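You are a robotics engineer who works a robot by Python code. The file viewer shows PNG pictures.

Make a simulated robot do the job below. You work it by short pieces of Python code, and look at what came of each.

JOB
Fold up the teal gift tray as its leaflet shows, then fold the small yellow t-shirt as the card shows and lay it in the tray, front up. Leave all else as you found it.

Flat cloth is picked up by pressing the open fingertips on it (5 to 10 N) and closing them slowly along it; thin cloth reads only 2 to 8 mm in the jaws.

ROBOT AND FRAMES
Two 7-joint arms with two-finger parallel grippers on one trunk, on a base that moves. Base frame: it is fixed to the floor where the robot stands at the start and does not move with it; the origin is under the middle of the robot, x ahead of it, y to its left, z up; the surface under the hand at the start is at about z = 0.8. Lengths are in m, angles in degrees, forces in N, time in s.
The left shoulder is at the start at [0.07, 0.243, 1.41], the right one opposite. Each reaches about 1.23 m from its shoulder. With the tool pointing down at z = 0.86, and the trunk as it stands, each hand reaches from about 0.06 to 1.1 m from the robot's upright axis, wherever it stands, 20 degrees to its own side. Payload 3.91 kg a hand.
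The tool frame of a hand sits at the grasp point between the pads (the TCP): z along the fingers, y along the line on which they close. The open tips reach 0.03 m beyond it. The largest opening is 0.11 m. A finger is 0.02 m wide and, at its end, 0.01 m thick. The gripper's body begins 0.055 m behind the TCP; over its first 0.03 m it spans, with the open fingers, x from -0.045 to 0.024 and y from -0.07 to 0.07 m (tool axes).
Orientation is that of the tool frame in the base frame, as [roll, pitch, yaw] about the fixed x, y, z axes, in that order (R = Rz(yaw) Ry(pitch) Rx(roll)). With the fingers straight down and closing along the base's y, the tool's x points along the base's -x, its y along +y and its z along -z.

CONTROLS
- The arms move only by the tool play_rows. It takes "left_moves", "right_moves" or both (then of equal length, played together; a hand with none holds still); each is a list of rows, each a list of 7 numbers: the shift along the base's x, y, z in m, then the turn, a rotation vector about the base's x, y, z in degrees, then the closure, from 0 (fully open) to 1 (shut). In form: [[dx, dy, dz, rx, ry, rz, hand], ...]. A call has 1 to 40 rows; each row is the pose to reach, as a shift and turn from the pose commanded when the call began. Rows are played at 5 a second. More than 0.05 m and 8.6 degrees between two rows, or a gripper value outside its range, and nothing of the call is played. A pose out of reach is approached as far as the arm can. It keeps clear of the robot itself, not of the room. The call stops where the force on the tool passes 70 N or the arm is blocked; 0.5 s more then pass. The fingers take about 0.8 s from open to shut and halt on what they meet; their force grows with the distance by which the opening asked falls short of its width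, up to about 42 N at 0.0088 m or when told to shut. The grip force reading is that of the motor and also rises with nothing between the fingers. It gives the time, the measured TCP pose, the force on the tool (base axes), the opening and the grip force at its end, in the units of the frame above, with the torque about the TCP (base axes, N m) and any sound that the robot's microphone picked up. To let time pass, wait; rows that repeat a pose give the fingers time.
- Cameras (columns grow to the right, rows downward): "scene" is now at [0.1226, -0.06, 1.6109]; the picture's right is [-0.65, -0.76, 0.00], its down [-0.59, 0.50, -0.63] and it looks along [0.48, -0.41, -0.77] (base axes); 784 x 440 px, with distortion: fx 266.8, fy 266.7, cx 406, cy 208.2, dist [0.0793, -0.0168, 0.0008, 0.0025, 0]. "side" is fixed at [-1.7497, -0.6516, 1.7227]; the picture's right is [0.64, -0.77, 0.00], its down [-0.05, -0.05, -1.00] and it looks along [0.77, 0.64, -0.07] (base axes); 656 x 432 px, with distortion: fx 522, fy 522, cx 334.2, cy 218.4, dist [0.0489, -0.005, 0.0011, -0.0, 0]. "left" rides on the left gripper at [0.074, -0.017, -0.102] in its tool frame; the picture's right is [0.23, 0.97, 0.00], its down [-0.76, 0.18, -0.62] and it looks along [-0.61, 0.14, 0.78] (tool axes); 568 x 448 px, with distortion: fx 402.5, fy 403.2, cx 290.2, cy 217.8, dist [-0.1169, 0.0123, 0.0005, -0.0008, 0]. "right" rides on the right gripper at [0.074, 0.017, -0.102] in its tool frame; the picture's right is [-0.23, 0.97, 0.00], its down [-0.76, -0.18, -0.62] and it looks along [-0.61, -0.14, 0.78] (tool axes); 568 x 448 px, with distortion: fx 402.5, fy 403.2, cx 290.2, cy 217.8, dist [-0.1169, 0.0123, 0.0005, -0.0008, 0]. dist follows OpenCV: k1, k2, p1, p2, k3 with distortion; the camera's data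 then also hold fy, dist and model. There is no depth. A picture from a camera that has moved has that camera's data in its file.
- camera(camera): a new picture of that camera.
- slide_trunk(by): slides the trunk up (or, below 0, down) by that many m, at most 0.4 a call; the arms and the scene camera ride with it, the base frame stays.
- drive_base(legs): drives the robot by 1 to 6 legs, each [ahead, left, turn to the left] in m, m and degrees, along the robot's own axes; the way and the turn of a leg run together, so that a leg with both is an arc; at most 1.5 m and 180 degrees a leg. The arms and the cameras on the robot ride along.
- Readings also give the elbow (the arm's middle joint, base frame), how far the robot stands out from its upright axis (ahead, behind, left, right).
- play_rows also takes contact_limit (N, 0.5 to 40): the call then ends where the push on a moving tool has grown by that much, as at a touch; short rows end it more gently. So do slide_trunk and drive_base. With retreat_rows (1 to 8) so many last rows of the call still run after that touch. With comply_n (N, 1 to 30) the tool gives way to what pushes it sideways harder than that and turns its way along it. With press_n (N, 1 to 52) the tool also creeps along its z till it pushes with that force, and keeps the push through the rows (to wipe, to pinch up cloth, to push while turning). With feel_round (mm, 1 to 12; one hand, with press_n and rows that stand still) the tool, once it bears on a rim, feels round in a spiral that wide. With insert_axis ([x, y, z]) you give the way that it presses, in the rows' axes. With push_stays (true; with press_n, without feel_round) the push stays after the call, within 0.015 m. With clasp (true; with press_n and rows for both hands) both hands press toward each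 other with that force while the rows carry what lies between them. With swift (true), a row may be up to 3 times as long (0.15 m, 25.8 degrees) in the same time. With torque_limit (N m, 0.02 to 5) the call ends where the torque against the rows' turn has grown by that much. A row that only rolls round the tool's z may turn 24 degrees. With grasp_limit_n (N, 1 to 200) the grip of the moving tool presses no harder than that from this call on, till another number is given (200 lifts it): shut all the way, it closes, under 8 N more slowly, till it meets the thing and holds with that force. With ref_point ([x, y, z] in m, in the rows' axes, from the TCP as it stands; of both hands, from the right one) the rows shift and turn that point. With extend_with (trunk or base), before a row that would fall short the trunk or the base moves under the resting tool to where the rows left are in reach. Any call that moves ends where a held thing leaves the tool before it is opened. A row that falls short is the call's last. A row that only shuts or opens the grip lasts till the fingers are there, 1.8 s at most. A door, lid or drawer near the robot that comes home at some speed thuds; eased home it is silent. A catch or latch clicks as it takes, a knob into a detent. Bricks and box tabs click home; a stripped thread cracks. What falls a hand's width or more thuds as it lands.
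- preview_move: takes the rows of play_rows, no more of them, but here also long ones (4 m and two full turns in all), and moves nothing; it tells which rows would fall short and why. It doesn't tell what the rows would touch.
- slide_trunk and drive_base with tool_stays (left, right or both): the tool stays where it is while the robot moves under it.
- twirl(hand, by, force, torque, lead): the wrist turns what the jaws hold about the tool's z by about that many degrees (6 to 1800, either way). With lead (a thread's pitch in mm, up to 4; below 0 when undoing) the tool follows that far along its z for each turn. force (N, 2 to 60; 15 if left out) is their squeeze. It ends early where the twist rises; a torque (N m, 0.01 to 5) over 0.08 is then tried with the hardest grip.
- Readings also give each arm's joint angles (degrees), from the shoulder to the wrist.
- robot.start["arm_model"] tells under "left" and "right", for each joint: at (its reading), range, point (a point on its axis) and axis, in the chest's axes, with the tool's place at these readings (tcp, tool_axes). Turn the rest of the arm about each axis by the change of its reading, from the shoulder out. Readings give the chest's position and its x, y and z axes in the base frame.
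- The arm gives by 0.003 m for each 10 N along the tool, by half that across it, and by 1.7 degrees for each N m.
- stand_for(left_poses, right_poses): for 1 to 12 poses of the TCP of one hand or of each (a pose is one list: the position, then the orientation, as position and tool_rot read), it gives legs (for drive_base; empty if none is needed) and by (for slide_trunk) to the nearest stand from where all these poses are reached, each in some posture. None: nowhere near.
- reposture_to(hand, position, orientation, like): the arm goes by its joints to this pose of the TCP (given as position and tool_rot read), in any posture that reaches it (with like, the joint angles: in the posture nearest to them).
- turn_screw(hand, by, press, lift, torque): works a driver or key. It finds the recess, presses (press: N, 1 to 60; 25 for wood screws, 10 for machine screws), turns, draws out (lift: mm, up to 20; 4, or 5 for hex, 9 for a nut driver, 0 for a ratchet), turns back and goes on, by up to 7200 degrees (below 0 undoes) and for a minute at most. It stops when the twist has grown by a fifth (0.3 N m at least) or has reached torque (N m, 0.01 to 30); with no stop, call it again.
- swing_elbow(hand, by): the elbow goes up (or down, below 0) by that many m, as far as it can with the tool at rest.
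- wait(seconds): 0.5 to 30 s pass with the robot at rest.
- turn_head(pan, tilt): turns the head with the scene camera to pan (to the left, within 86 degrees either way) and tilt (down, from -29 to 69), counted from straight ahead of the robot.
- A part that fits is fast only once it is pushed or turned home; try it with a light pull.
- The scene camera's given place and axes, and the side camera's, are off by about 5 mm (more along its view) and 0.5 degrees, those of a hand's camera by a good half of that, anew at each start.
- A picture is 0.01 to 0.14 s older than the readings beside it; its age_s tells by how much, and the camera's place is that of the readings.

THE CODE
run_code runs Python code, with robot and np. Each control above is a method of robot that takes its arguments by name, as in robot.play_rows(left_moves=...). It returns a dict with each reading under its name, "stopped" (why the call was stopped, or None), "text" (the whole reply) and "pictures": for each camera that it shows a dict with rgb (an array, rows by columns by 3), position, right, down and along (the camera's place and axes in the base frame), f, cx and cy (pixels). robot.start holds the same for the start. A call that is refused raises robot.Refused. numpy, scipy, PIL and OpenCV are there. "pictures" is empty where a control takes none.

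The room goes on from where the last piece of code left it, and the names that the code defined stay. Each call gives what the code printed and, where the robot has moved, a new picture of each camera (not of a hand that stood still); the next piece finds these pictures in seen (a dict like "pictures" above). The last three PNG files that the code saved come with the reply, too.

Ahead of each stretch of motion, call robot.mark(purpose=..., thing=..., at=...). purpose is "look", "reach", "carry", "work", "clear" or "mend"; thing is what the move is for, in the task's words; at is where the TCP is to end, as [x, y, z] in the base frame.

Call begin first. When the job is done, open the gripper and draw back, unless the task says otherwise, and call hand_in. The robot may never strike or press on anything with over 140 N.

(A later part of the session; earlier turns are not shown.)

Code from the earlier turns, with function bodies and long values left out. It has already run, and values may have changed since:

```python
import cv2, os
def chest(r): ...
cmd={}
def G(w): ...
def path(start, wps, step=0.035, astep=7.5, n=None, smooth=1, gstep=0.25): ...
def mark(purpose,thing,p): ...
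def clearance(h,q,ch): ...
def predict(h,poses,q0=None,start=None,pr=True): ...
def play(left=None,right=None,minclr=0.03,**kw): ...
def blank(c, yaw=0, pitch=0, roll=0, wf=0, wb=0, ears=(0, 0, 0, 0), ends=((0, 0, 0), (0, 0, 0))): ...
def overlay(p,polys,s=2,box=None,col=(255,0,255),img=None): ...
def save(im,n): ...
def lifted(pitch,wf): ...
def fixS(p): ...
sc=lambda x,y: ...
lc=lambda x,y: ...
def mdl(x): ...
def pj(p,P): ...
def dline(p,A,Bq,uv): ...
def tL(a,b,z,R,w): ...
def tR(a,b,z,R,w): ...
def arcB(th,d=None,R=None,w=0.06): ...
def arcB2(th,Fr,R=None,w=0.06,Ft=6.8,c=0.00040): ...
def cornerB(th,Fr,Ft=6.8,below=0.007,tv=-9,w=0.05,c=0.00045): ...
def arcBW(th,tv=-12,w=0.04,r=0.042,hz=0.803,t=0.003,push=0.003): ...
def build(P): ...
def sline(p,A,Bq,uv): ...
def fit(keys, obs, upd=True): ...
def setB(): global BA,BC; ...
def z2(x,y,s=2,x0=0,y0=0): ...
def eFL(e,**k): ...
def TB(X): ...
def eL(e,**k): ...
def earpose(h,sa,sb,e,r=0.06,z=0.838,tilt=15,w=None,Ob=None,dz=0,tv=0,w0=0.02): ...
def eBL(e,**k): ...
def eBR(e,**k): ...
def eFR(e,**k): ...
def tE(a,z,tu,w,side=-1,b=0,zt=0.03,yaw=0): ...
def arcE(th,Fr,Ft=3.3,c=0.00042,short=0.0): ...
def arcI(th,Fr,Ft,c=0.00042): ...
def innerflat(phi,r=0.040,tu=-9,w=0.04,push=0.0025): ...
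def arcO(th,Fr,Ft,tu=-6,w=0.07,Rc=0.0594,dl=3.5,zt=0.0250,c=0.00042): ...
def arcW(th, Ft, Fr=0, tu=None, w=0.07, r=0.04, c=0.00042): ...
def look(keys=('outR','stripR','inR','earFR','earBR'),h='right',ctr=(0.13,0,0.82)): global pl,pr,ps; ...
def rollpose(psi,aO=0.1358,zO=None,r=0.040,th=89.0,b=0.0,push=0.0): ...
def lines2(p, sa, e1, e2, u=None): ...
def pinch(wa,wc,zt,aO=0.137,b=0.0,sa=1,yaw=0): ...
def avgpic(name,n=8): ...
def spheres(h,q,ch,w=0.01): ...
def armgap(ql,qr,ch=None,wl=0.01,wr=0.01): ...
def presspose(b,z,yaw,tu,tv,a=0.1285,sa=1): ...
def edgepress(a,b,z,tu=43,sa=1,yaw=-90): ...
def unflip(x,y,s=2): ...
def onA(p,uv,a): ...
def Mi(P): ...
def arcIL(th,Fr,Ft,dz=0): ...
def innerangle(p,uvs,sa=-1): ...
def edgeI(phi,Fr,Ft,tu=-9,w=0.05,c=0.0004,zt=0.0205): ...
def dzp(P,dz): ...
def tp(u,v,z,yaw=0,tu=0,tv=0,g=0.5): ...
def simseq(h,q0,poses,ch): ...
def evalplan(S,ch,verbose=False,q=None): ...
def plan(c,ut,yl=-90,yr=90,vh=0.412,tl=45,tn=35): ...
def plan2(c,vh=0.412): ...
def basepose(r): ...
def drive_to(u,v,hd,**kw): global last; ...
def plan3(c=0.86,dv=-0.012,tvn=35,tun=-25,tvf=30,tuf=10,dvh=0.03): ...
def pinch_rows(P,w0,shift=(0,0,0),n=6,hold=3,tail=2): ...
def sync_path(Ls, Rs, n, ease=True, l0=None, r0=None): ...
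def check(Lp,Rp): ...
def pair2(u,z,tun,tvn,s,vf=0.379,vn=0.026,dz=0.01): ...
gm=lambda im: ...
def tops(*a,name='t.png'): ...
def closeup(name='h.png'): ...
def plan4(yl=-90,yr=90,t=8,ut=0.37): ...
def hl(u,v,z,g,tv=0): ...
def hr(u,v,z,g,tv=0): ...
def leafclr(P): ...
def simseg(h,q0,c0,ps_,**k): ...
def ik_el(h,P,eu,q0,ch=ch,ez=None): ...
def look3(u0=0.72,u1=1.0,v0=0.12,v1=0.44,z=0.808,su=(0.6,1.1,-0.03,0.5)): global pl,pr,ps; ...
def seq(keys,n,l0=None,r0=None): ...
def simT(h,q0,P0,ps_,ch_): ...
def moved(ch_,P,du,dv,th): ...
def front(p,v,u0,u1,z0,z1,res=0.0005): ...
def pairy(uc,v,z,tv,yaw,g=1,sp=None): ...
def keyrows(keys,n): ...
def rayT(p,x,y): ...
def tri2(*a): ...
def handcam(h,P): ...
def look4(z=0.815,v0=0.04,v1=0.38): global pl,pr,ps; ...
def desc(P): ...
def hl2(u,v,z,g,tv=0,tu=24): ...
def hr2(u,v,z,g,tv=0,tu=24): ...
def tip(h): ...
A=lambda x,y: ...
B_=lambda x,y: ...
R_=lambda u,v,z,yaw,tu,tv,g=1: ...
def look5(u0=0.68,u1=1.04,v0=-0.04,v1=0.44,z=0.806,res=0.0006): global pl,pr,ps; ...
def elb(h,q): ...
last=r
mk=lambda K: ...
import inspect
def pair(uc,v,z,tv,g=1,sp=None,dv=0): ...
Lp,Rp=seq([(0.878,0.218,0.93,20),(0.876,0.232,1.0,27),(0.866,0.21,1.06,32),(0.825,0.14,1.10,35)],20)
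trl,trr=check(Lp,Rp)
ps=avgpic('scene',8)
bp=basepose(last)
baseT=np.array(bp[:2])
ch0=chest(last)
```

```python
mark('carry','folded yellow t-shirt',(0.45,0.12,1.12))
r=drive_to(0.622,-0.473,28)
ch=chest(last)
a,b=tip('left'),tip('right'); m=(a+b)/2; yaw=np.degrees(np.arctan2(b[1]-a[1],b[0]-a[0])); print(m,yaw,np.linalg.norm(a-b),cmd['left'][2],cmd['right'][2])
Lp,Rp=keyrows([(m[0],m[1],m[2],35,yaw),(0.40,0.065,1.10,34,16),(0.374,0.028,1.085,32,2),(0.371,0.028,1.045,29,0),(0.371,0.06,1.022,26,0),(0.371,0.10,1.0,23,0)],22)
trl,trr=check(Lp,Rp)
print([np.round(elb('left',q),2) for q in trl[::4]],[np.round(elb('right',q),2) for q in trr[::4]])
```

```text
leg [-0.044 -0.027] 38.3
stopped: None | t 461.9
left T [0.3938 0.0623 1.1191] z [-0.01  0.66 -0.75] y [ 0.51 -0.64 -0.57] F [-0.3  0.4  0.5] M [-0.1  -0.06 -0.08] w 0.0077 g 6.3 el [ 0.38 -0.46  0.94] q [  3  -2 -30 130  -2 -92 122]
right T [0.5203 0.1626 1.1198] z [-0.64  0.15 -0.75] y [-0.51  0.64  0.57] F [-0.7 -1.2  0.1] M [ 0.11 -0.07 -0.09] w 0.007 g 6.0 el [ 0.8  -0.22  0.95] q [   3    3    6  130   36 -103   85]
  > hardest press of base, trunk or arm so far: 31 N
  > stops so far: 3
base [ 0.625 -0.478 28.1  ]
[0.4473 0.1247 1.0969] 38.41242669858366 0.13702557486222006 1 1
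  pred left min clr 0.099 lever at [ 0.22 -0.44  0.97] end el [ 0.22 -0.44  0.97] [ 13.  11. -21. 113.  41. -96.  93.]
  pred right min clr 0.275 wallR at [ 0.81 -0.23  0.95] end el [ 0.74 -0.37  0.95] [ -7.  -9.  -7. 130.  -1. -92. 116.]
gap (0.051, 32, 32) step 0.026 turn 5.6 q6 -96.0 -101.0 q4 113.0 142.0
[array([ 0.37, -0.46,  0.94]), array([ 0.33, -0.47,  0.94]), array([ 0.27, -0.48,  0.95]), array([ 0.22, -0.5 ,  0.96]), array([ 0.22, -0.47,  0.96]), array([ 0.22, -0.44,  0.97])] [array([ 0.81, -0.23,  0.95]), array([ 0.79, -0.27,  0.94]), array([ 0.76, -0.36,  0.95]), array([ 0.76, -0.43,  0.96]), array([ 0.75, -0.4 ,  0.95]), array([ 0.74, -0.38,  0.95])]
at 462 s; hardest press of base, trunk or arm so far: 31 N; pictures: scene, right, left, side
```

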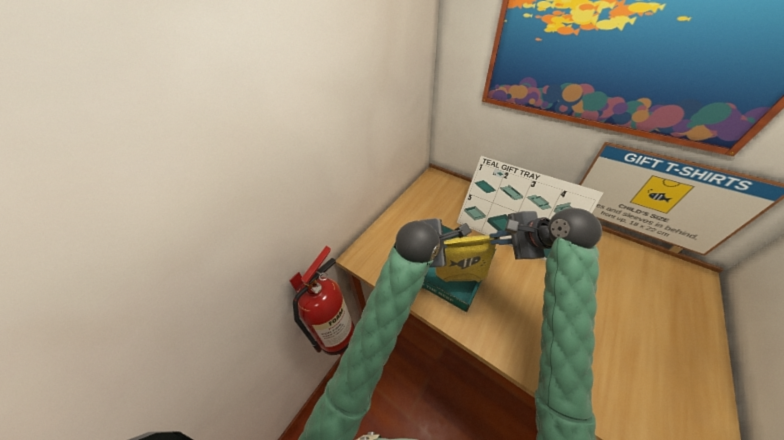

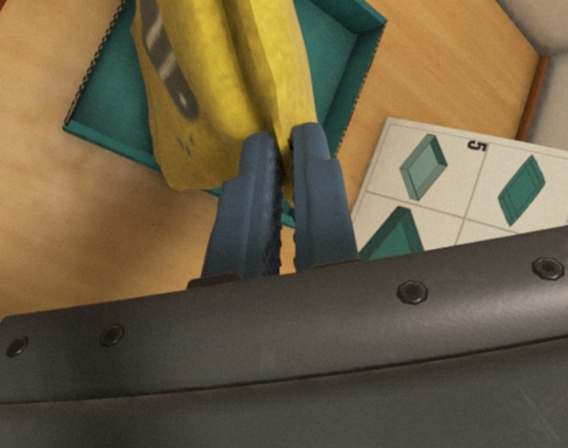

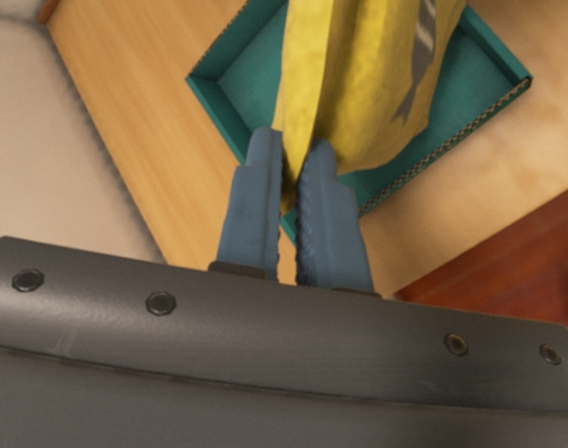

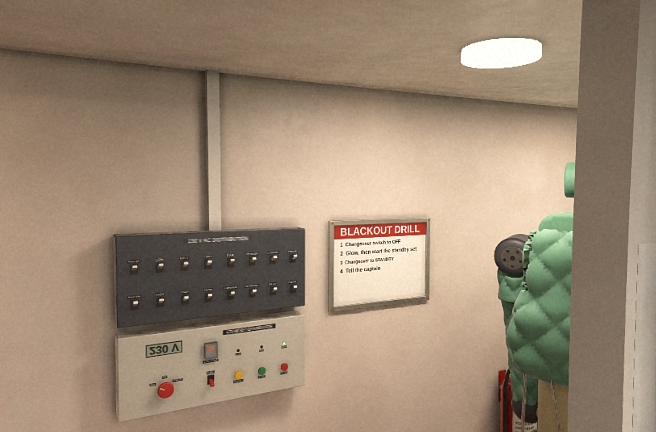

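```python
mark('carry','folded yellow t-shirt',(0.371,0.09,1.025))
r=play(Lp,Rp)
ps=avgpic('scene',8); save(cv2.resize(gm(ps['rgb'])[170:340,340:560],None,fx=4.5,fy=4.5,interpolation=cv2.INTER_CUBIC),'s.png')
```

```text
pred left min clr 0.099 lever at [ 0.22 -0.44  0.97] end el [ 0.22 -0.44  0.97] [ 13.  11. -21. 113.  41. -96.  93.]
  pred right min clr 0.275 wallR at [ 0.81 -0.23  0.95] end el [ 0.74 -0.37  0.95] [ -7.  -9.  -7. 130.  -1. -92. 116.]
stopped: None | t 466.8
left T [0.2887 0.088  1.0252] z [ 0.41  0.36 -0.84] y [-0.   -0.92 -0.39] F [ 0.1 -0.5  0.2] M [ 0.03 -0.04  0.02] w 0.0077 g 5.9 el [ 0.23 -0.44  0.97] q [ 13  11 -21 113  41 -96  92]
right T [0.4508 0.0884 1.0258] z [-0.41  0.36 -0.84] y [-0.    0.92  0.39] F [-0.8 -0.7 -0.1] M [ 0.12 -0.04 -0.02] w 0.007 g 5.8 el [ 0.79 -0.34  0.94] q [ -7  -3 -11 130   2 -91 123]
  > left joints allow a turn about the tool's z of: [300.0, -70.0]
  > right joints allow a turn about the tool's z of: [10.0, -360.0]
  > hardest press of base, trunk or arm so far: 31 N
  > stops so far: 3
at 467 s; hardest press of base, trunk or arm so far: 31 N; pictures: scene, right, left, side, s.png
```

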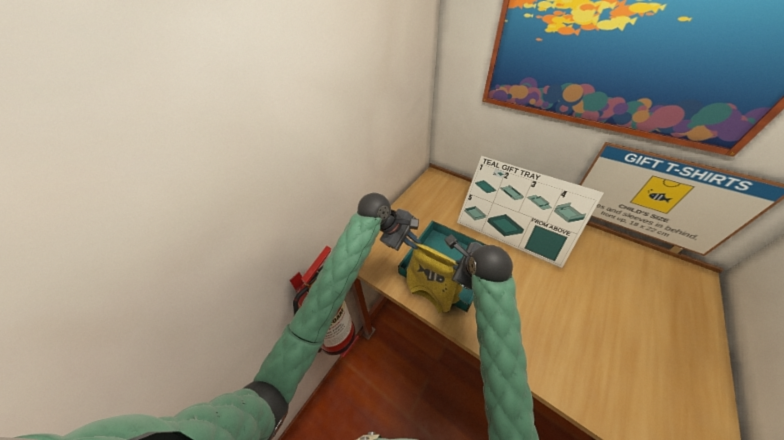

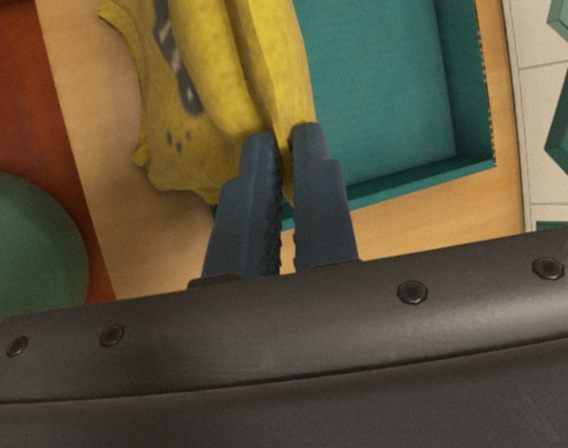

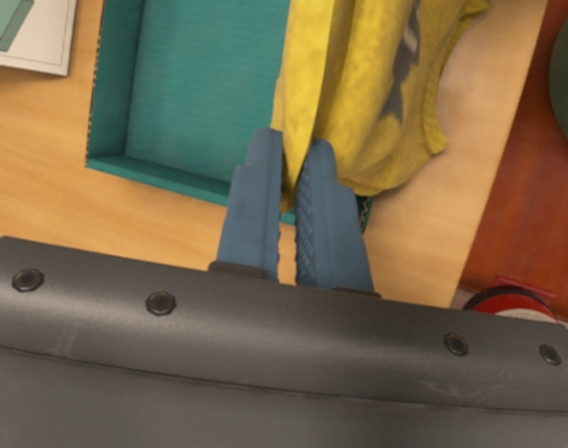

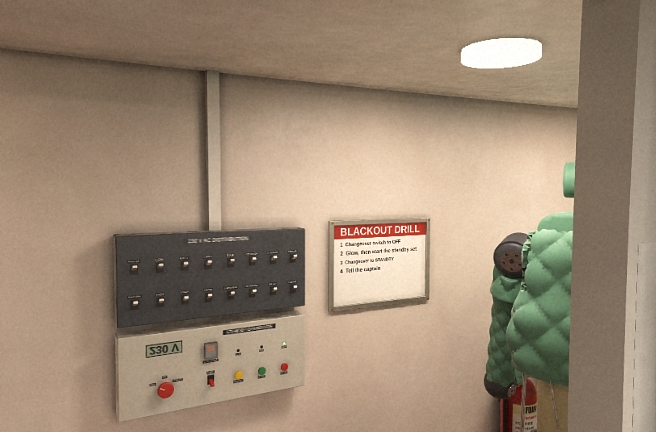

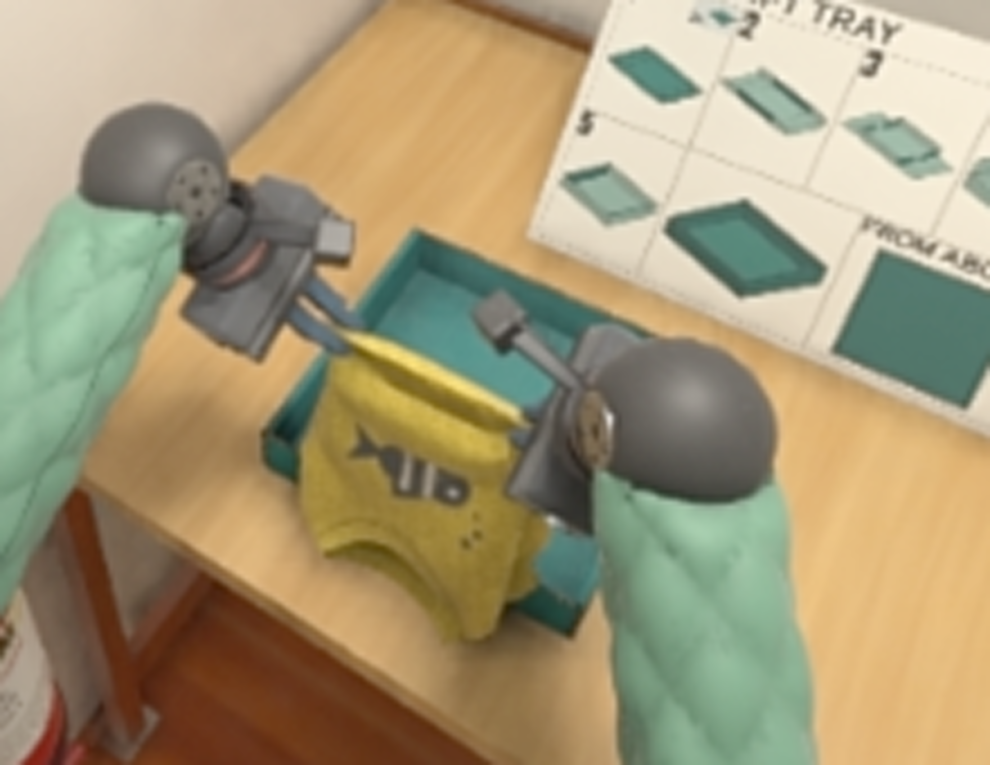

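```python
pl=avgpic('left'); pr=avgpic('right')
a=cv2.resize(gm(pr['rgb'])[0:260,60:360],None,fx=3,fy=3,interpolation=cv2.INTER_CUBIC)
b=cv2.resize(gm(pl['rgb'])[0:260,240:540],None,fx=3,fy=3,interpolation=cv2.INTER_CUBIC)
save(a,'a.png'); save(b,'b.png')
pl2=dict(pl,rgb=gm(pl['rgb'])); pr2=dict(pr,rgb=gm(pr['rgb']))
tops((pl2,0.22,0.53,-0.04,0.36,0.0005,0.856,0.02),(pr2,0.22,0.53,-0.04,0.36,0.0005,0.856,0.02))
```

```text
at 470 s; hardest press of base, trunk or arm so far: 31 N; pictures: a.png, b.png, t.png
```

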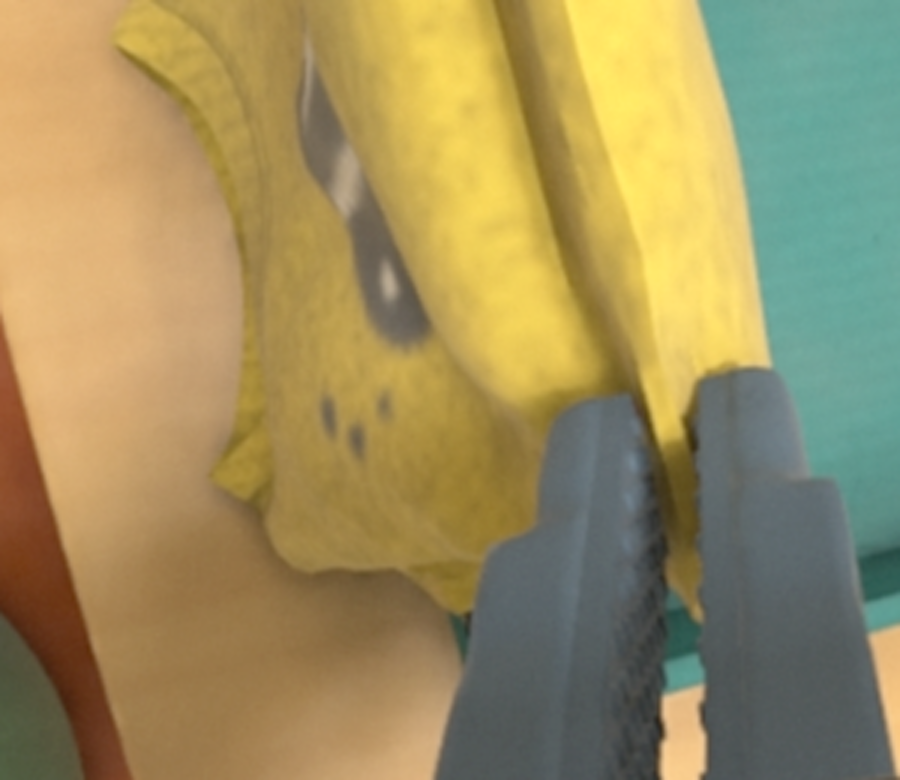

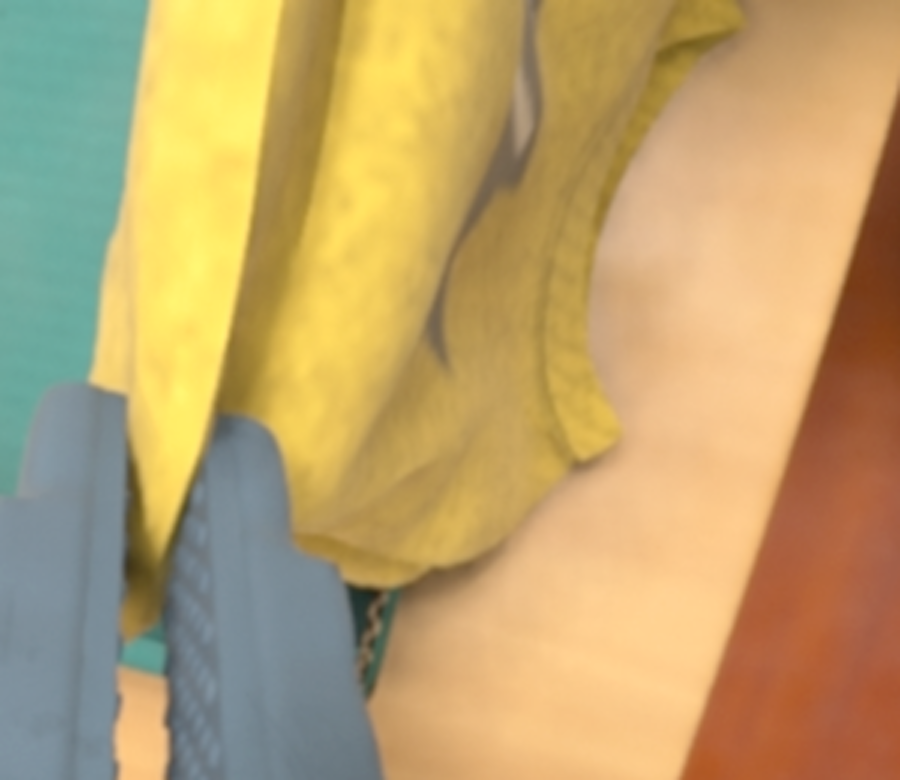

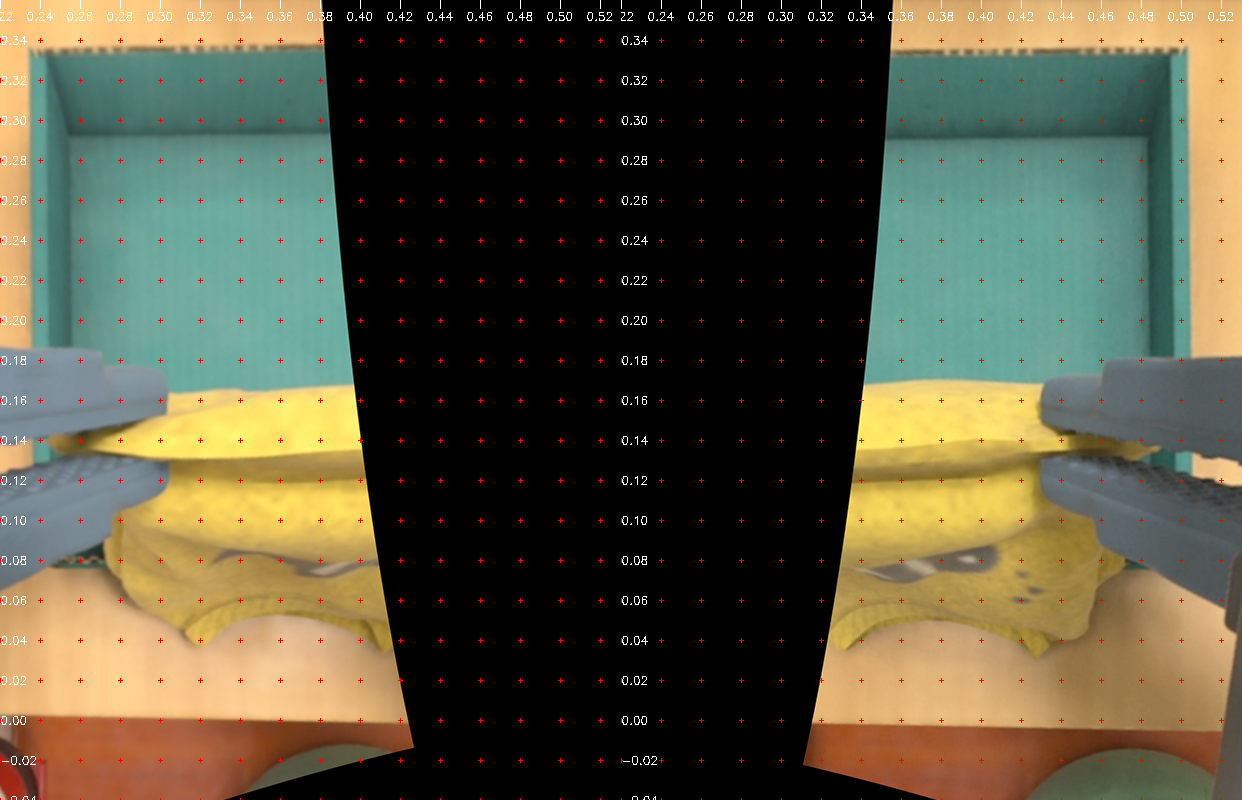

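```python
UC=0.370
mark('carry','folded yellow t-shirt',(UC,0.296,0.872))
Lp,Rp=keyrows([(0.371,0.10,1.0,23,0),(UC,0.15,0.957,19,0),(UC,0.20,0.912,13,0),(UC,0.25,0.872,8,0),(UC,0.296,0.846,3,0)],15)
trl,trr=check(Lp,Rp)
print(min(leafclr(p) for p in Lp+Rp))
r=play(Lp,Rp)
look4()
```

```text
pred left min clr 0.075 lever at [ 0.24 -0.3   1.01] end el [ 0.24 -0.23  1.05] [ 34.  -1. -27.  63.  38. -92.  87.]
  pred right min clr 0.301 wallR at [ 0.78 -0.34  0.94] end el [ 0.74 -0.17  0.96] [ 12.   1.   2.  93.  20. -90. 117.]
gap (0.051, 32, 32) step 0.026 turn 2.4 q6 -96.0 -91.0 q4 63.0 129.0
0.11047554866506894
  pred left min clr 0.075 lever at [ 0.24 -0.3   1.01] end el [ 0.24 -0.23  1.05] [ 34.  -1. -27.  63.  38. -92.  87.]
  pred right min clr 0.301 wallR at [ 0.78 -0.34  0.94] end el [ 0.74 -0.17  0.96] [ 12.   1.   2.  93.  20. -90. 117.]
stopped: None | t 474.5
left T [0.2875 0.2937 0.873 ] z [ 0.41  0.05 -0.91] y [-0.   -1.   -0.06] F [ 0.6 -0.8  0. ] M [ 0.09 -0.01  0.04] w 0.0075 g 5.7 el [ 0.25 -0.22  1.05] q [ 34  -2 -27  63  38 -92  87]
right T [0.4503 0.2945 0.8732] z [-0.41  0.05 -0.91] y [0.   1.   0.05] F [-0.8 -1.1  0.4] M [ 0.14 -0.02 -0.04] w 0.0069 g 5.6 el [ 0.74 -0.17  0.96] q [ 12   1   2  93  20 -91 118]
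  > left joints allow a turn about the tool's z of: [270.0, -90.0]
  > right joints allow a turn about the tool's z of: [30.0, -340.0]
  > hardest press of base, trunk or arm so far: 31 N
  > stops so far: 3
at 474 s; hardest press of base, trunk or arm so far: 31 N; pictures: scene, right, left, side, s.png, t.png
```

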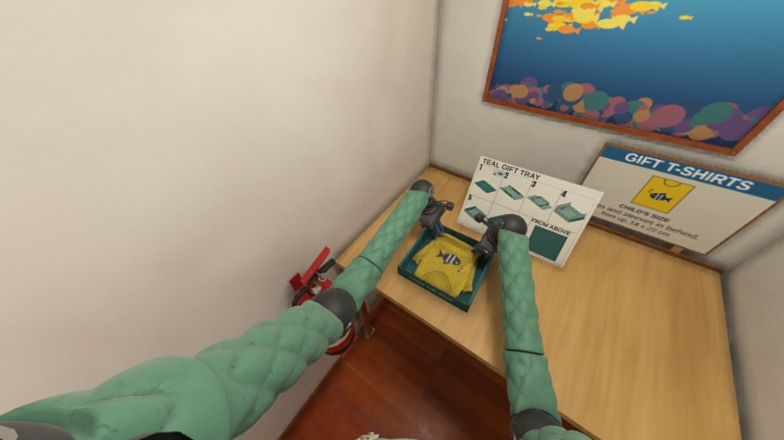

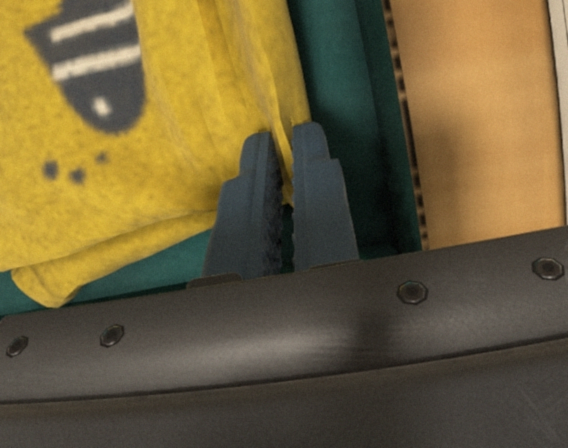

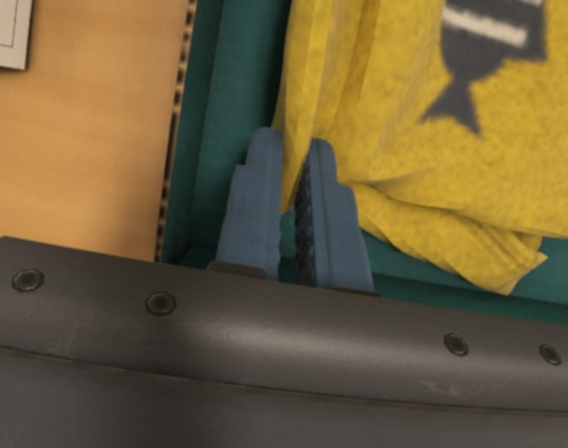

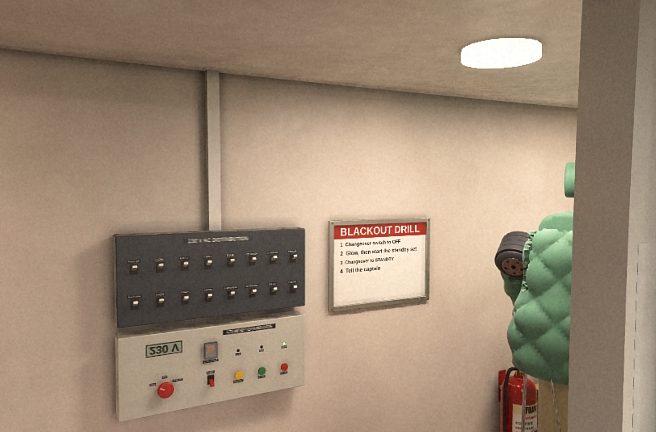

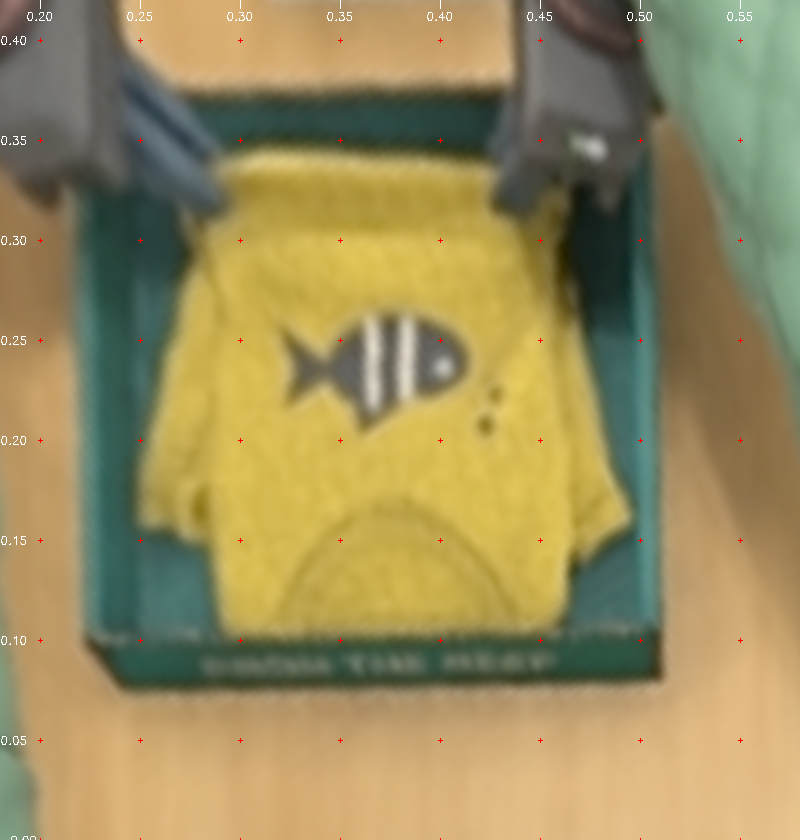

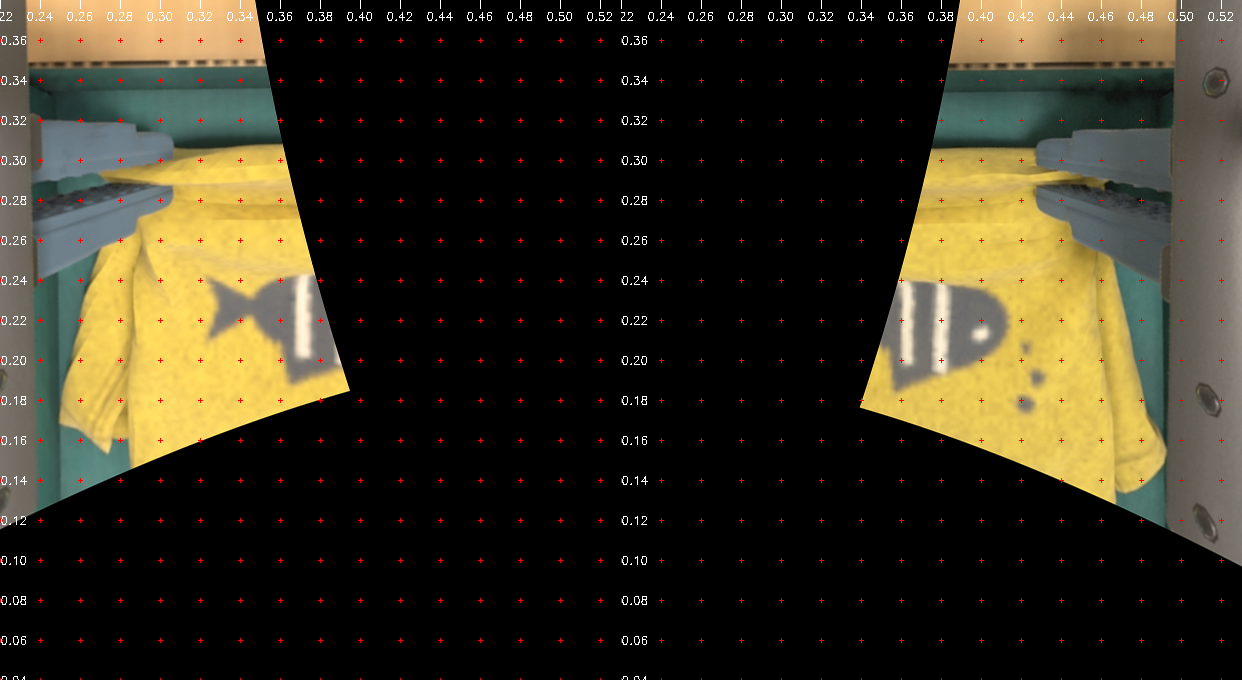

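```python
mark('carry','folded yellow t-shirt',(UC,0.303,0.853))
Lp,Rp=keyrows([(UC,0.296,0.846,3,0),(UC,0.303,0.836,6,0),(UC,0.308,0.825,9,0)],4)
r=play(Lp,Rp,quiet=True)
mark('clear','folded yellow t-shirt',(UC,0.27,0.92))
A=pair(UC,0.308,0.825,9,G(0.021))
Lp,Rp=seq([(UC,0.311,0.85,10,G(0.021)),(UC,0.28,0.885,12,G(0.021)),(UC,0.21,0.90,12,G(0.021),0.15)],8,l0=A[0],r0=A[1])
Lp=[A[0]]*2+Lp; Rp=[A[1]]*2+Rp
check(Lp,Rp)
r=play(Lp,Rp)
look4()
```

```text
pred left min clr 0.073 lever at [ 0.23 -0.33  1.  ] end el [ 0.23 -0.33  1.  ] [ 23.   5. -25.  88.  38. -95.  90.]
  pred right min clr 0.320 wallR at [ 0.77 -0.26  0.94] end el [ 0.77 -0.26  0.94] [  2.  -1.  -2. 111.  14. -90. 120.]
gap (0.05, 32, 32) step 0.029 turn 1.1 q6 -95.0 -90.0 q4 62.0 111.0
  pred left min clr 0.073 lever at [ 0.23 -0.33  1.  ] end el [ 0.23 -0.33  1.  ] [ 23.   5. -25.  88.  38. -95.  90.]
  pred right min clr 0.320 wallR at [ 0.77 -0.26  0.94] end el [ 0.77 -0.26  0.94] [  2.  -1.  -2. 111.  14. -90. 120.]
stopped: None | t 479.2
left T [0.2812 0.2027 0.9267] z [ 0.41  0.19 -0.89] y [ 0.   -0.98 -0.21] F [-0.3 -0.6  0.2] M [ 0.08 -0.03  0.04] w 0.0206 g 0.0 el [ 0.23 -0.33  1.  ] q [ 23   5 -25  88  39 -94  90]
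right T [0.4559 0.2031 0.9271] z [-0.4   0.19 -0.9 ] y [-0.    0.98  0.21] F [-0.2 -0.8  0. ] M [ 0.12 -0.02 -0.03] w 0.021 g 0.1 el [ 0.77 -0.25  0.94] q [  2  -1  -2 110  14 -91 120]
  > left joints allow a turn about the tool's z of: [280.0, -70.0]
  > right joints allow a turn about the tool's z of: [20.0, -360.0]
  > hardest press of base, trunk or arm so far: 31 N
  > stops so far: 3
at 479 s; hardest press of base, trunk or arm so far: 31 N; pictures: scene, right, left, side, s.png, t.png
```

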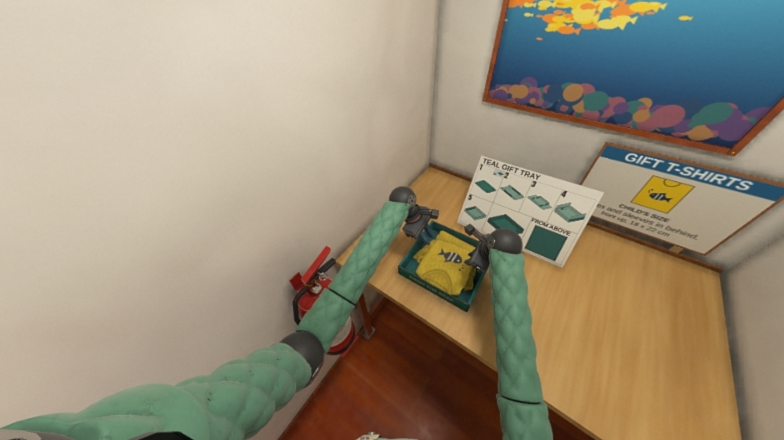

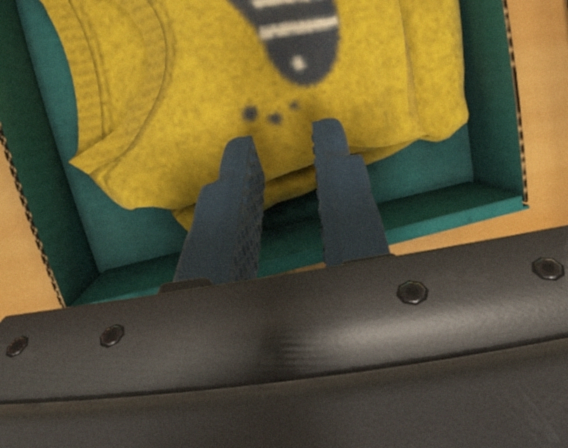

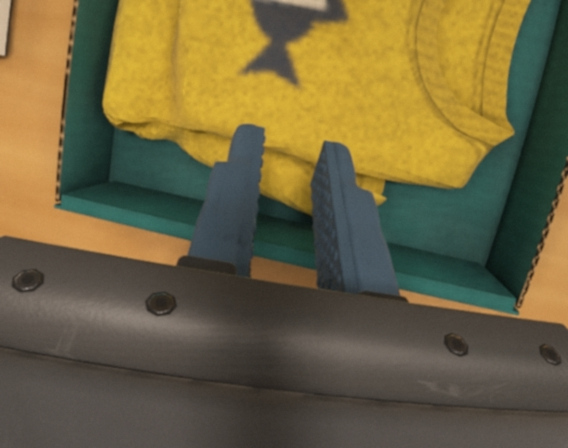

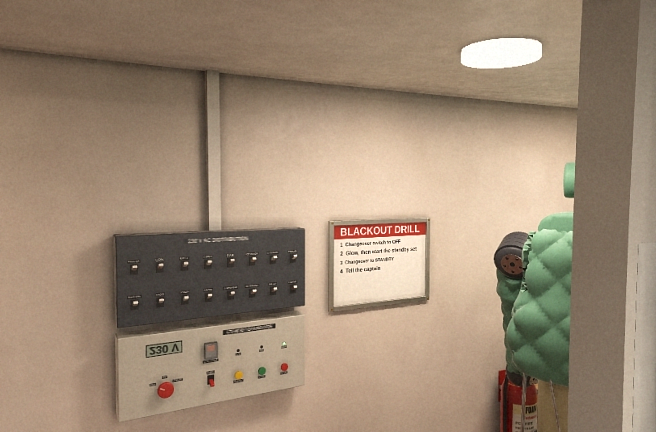

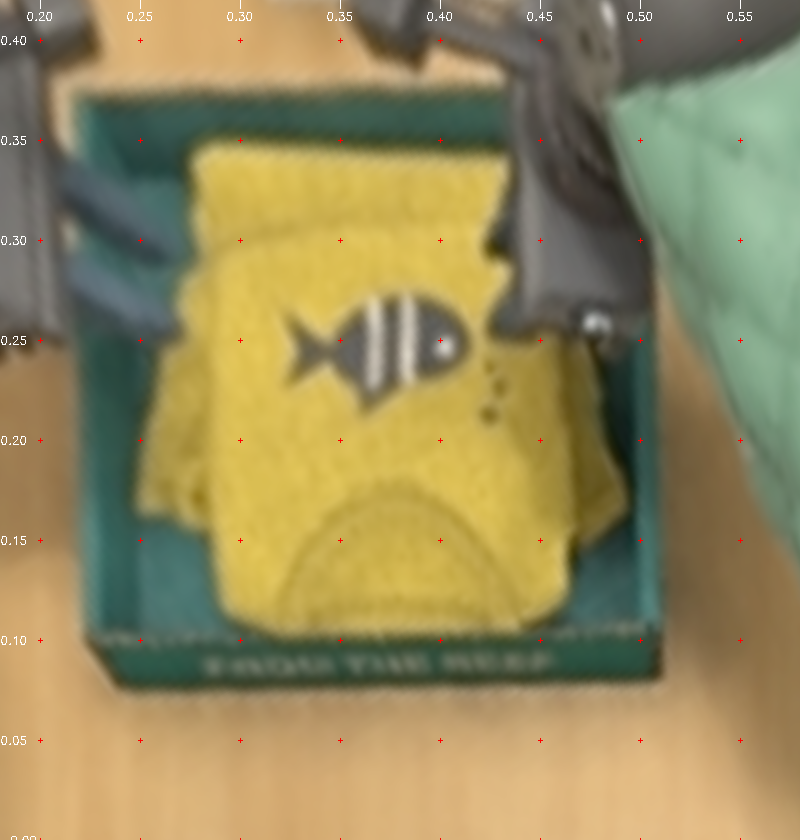

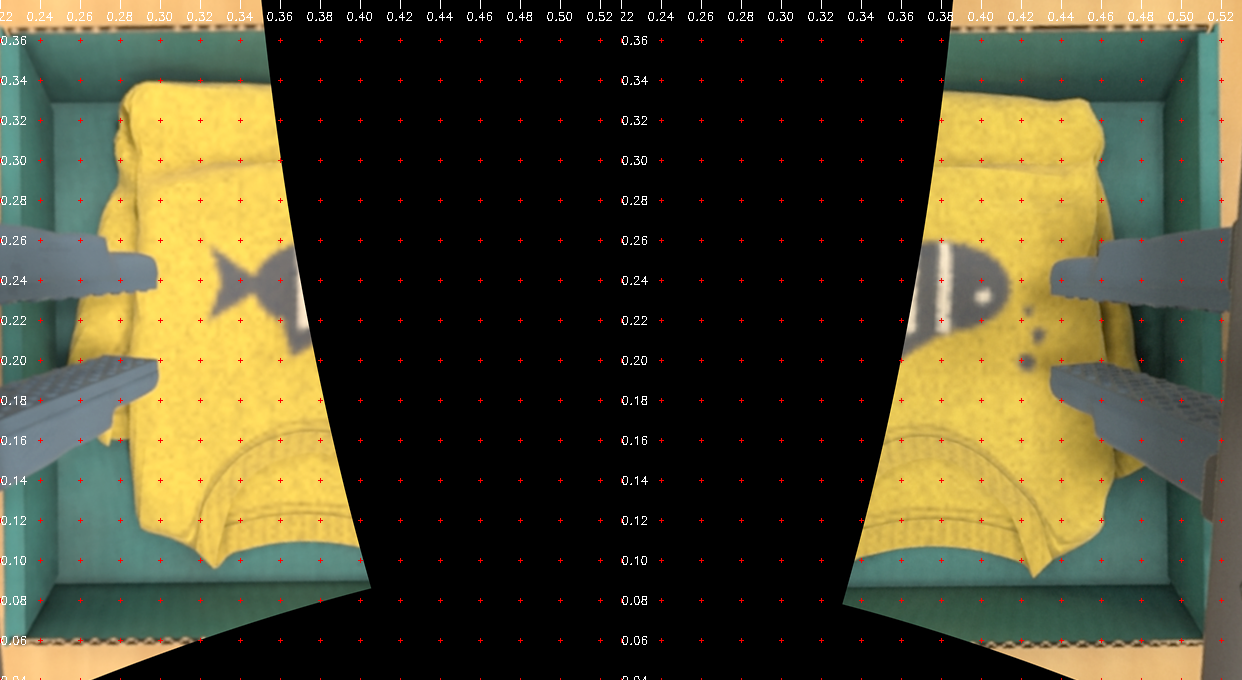

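```python
g32=G(0.032)
Lw=hl2(0.262,0.285,0.925,1,12,24)
Rh=hr2(0.305,0.132,0.872,g32,3,18)
Lp,Rp=sync_path([hl2(0.268,0.27,0.92,0.95,12,24),Lw],[hr2(0.38,0.16,0.895,G(0.028),7,21),Rh],9)
trl,trr=check(Lp,Rp)
# later stages
R2=[hr2(0.304,0.123,0.815,g32,2,18),hr2(0.31,0.135,0.85,1,4,20),hr2(0.35,0.17,0.895,1,8,27),hr2(0.405,0.215,0.90,1,10,35)]
L2,R2p=sync_path([Lw]*4,R2,14,l0=Lp[-1],r0=Rp[-1])
L3,R3=sync_path([hl2(0.272,0.19,0.875,1,5,14),hl2(0.272,0.178,0.812,1,3,12),hl2(0.345,0.172,0.812,1,3,24)],[R2[-1]]*3,14,l0=Lw,r0=R2[-1])
cl,tl=predict('left',Lp+L2+L3); cr,tr_=predict('right',Rp+R2p+R3)
print([round(armgap(a,b)[0],3) for a,b in zip(tl,tr_)])
print(tl[:,5].min(),tr_[:,5].min(),min(leafclr(p) for p in Lp+L3))
```

```text
pred left min clr 0.063 lever at [ 0.22 -0.27  1.03] end el [ 0.22 -0.26  1.04] [ 32.   3. -24.  76.  40. -93.  87.]
  pred right min clr 0.270 lever at [ 0.67 -0.27  0.96] end el [ 0.67 -0.27  0.96] [  6. -10. -12. 102.   4. -96. 130.]
gap (0.041, 10, 32) step 0.027 turn 1.8 q6 -94.0 -96.0 q4 76.0 111.0
  pred left min clr 0.063 lever at [ 0.22 -0.27  1.03] end el [ 0.26 -0.35  0.98] [ 20.   4. -29.  82.  37. -94.  92.]
  pred right min clr 0.256 lever at [ 0.68 -0.28  0.95] end el [ 0.75 -0.25  0.95] [  3.  -3.   0. 107.  24. -85. 118.]
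[0.06, 0.059, 0.061, 0.065, 0.067, 0.067, 0.054, 0.046, 0.041, 0.039, 0.04, 0.043, 0.046, 0.046, 0.042, 0.052, 0.069, 0.069, 0.074, 0.082, 0.089, 0.096, 0.103, 0.096, 0.088, 0.079, 0.069, 0.06, 0.055, 0.058, 0.074, 0.072, 0.073, 0.067, 0.058, 0.05, 0.044]
-98.27858543392402 -95.86337952991195 0.1987551845692479
at 479 s; hardest press of base, trunk or arm so far: 31 N; pictures: none, as the robot has not moved
```

```python
mark('mend','yellow t-shirt, left shoulder',(0.314,0.13,0.90))
r=play(Lp,Rp)
pr=avgpic('right'); pl=avgpic('left')
pl2=dict(pl,rgb=gm(pl['rgb'])); pr2=dict(pr,rgb=gm(pr['rgb']))
tops((pl2,0.22,0.42,0.05,0.35,0.0004,0.81,0.02),(pr2,0.22,0.42,0.05,0.35,0.0004,0.808,0.02))
```

```text
pred left min clr 0.063 lever at [ 0.22 -0.27  1.03] end el [ 0.22 -0.26  1.04] [ 32.   3. -24.  76.  40. -93.  87.]
  pred right min clr 0.270 lever at [ 0.67 -0.27  0.96] end el [ 0.67 -0.27  0.96] [  6. -10. -12. 102.   4. -96. 130.]
stopped: None | t 481.4
left T [0.2483 0.2775 0.9518] z [ 0.41  0.19 -0.89] y [-0.   -0.98 -0.21] F [-0.  -0.5  0.3] M [0.05 0.01 0.02] w 0.0 g 31.5 el [ 0.22 -0.26  1.04] q [ 32   3 -24  77  40 -94  87]
right T [0.3131 0.1292 0.9008] z [-0.31  0.05 -0.95] y [-0.    1.    0.05] F [-0.2 -0.8  0. ] M [ 0.13 -0.02 -0.03] w 0.0301 g 0.1 el [ 0.7  -0.24  0.95] q [  7  -6 -15 102   7 -95 134]
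  > left joints allow a turn about the tool's z of: [270.0, -90.0]
  > right joints allow a turn about the tool's z of: [0.0, -360.0]
  > hardest press of base, trunk or arm so far: 31 N
  > stops so far: 3
at 481 s; hardest press of base, trunk or arm so far: 31 N; pictures: scene, right, left, side, t.png
```

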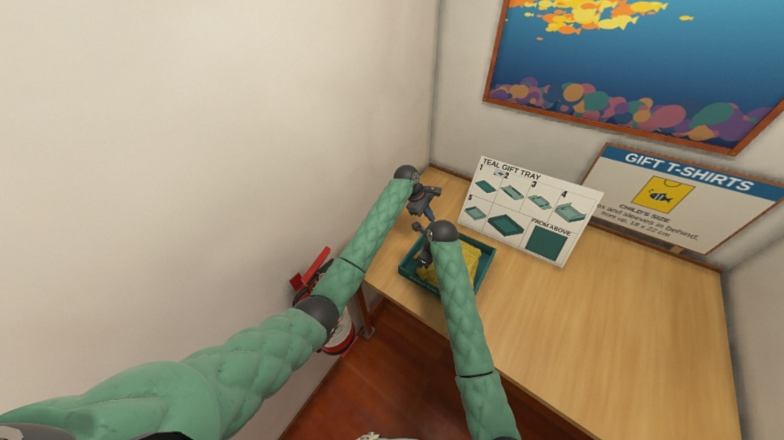

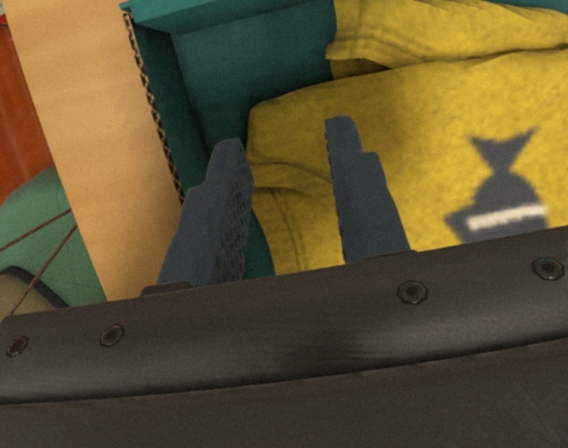

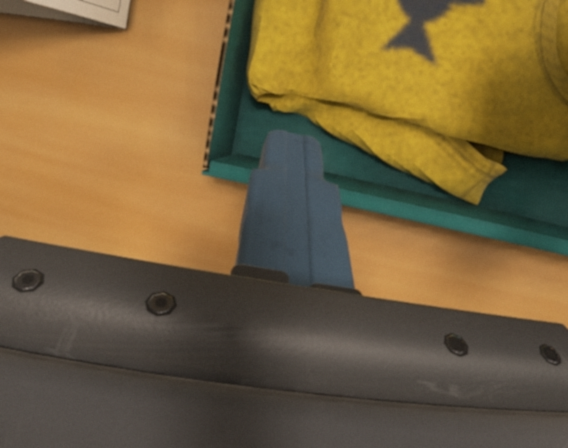

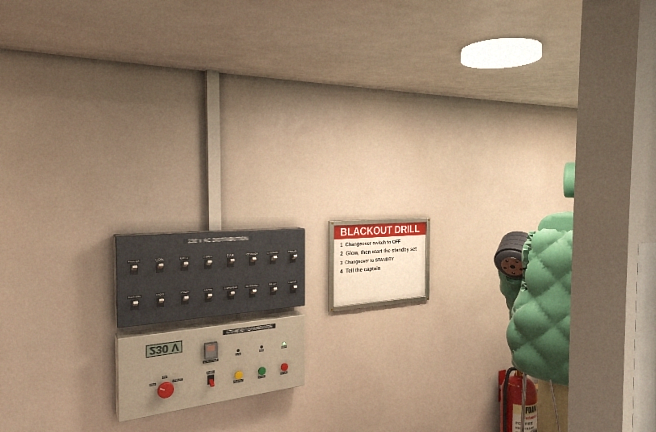

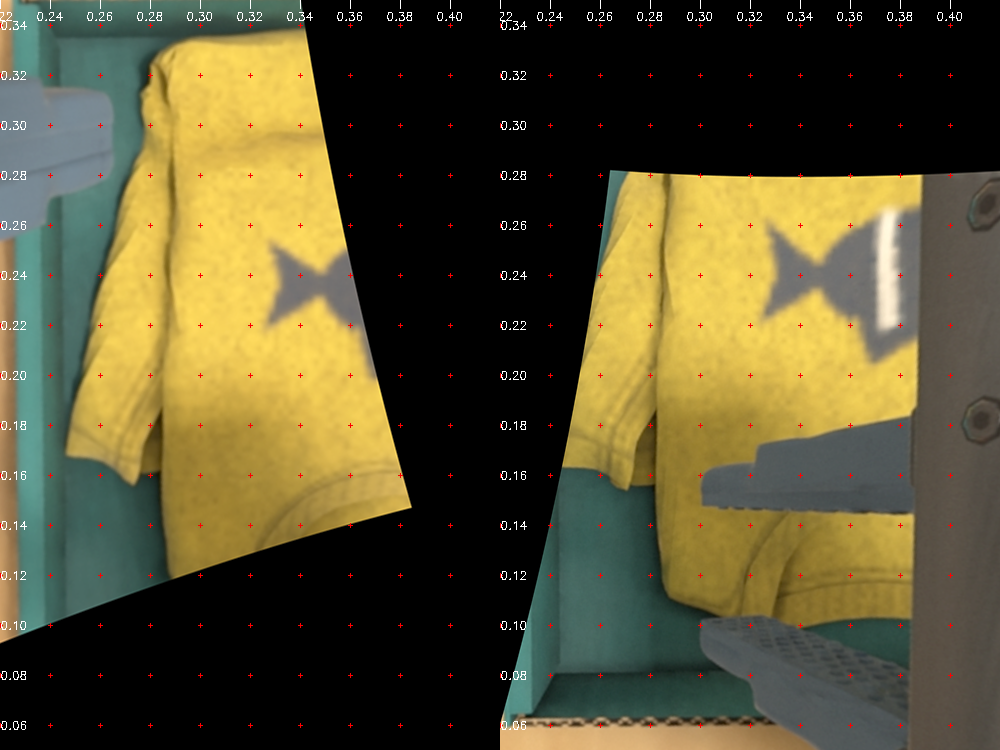

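```python
g30=G(0.030)
mark('mend','yellow t-shirt, left shoulder',(0.31,0.122,0.836))
PR=hr2(0.301,0.1195,0.813,g30,1.5,18)
Rp=path(cmd['right'],[hr2(0.302,0.121,0.858,g30,1.5,18),PR],n=6)
r=play(None,Rp)
pr=avgpic('right'); save(cv2.resize(gm(pr['rgb'])[0:290,120:450],None,fx=2.6,fy=2.6,interpolation=cv2.INTER_CUBIC),'a.png')
```

```text
pred right min clr 0.253 lever at [ 0.7  -0.26  0.95] end el [ 0.7  -0.26  0.95] [  5.  -6. -15.  97.   8. -89. 134.]
stopped: None | t 483.1
left T [0.2483 0.2773 0.9522] z [ 0.41  0.19 -0.89] y [-0.   -0.98 -0.21] F [-0.1 -0.6  0.3] M [0.06 0.   0.03] w 0.0 g 31.4 el [ 0.22 -0.26  1.04] q [ 32   3 -24  77  40 -94  87]
right T [0.3096 0.1173 0.8422] z [-0.31  0.03 -0.95] y [-0.    1.    0.03] F [-0.7 -0.6  0.3] M [ 0.1  -0.1  -0.03] w 0.0301 g 0.1 el [ 0.71 -0.26  0.95] q [  5  -6 -15  97   8 -89 133]
  > right joints allow a turn about the tool's z of: [0.0, -360.0]
  > hardest press of base, trunk or arm so far: 31 N
  > stops so far: 3
at 483 s; hardest press of base, trunk or arm so far: 31 N; pictures: scene, right, side, a.png
```

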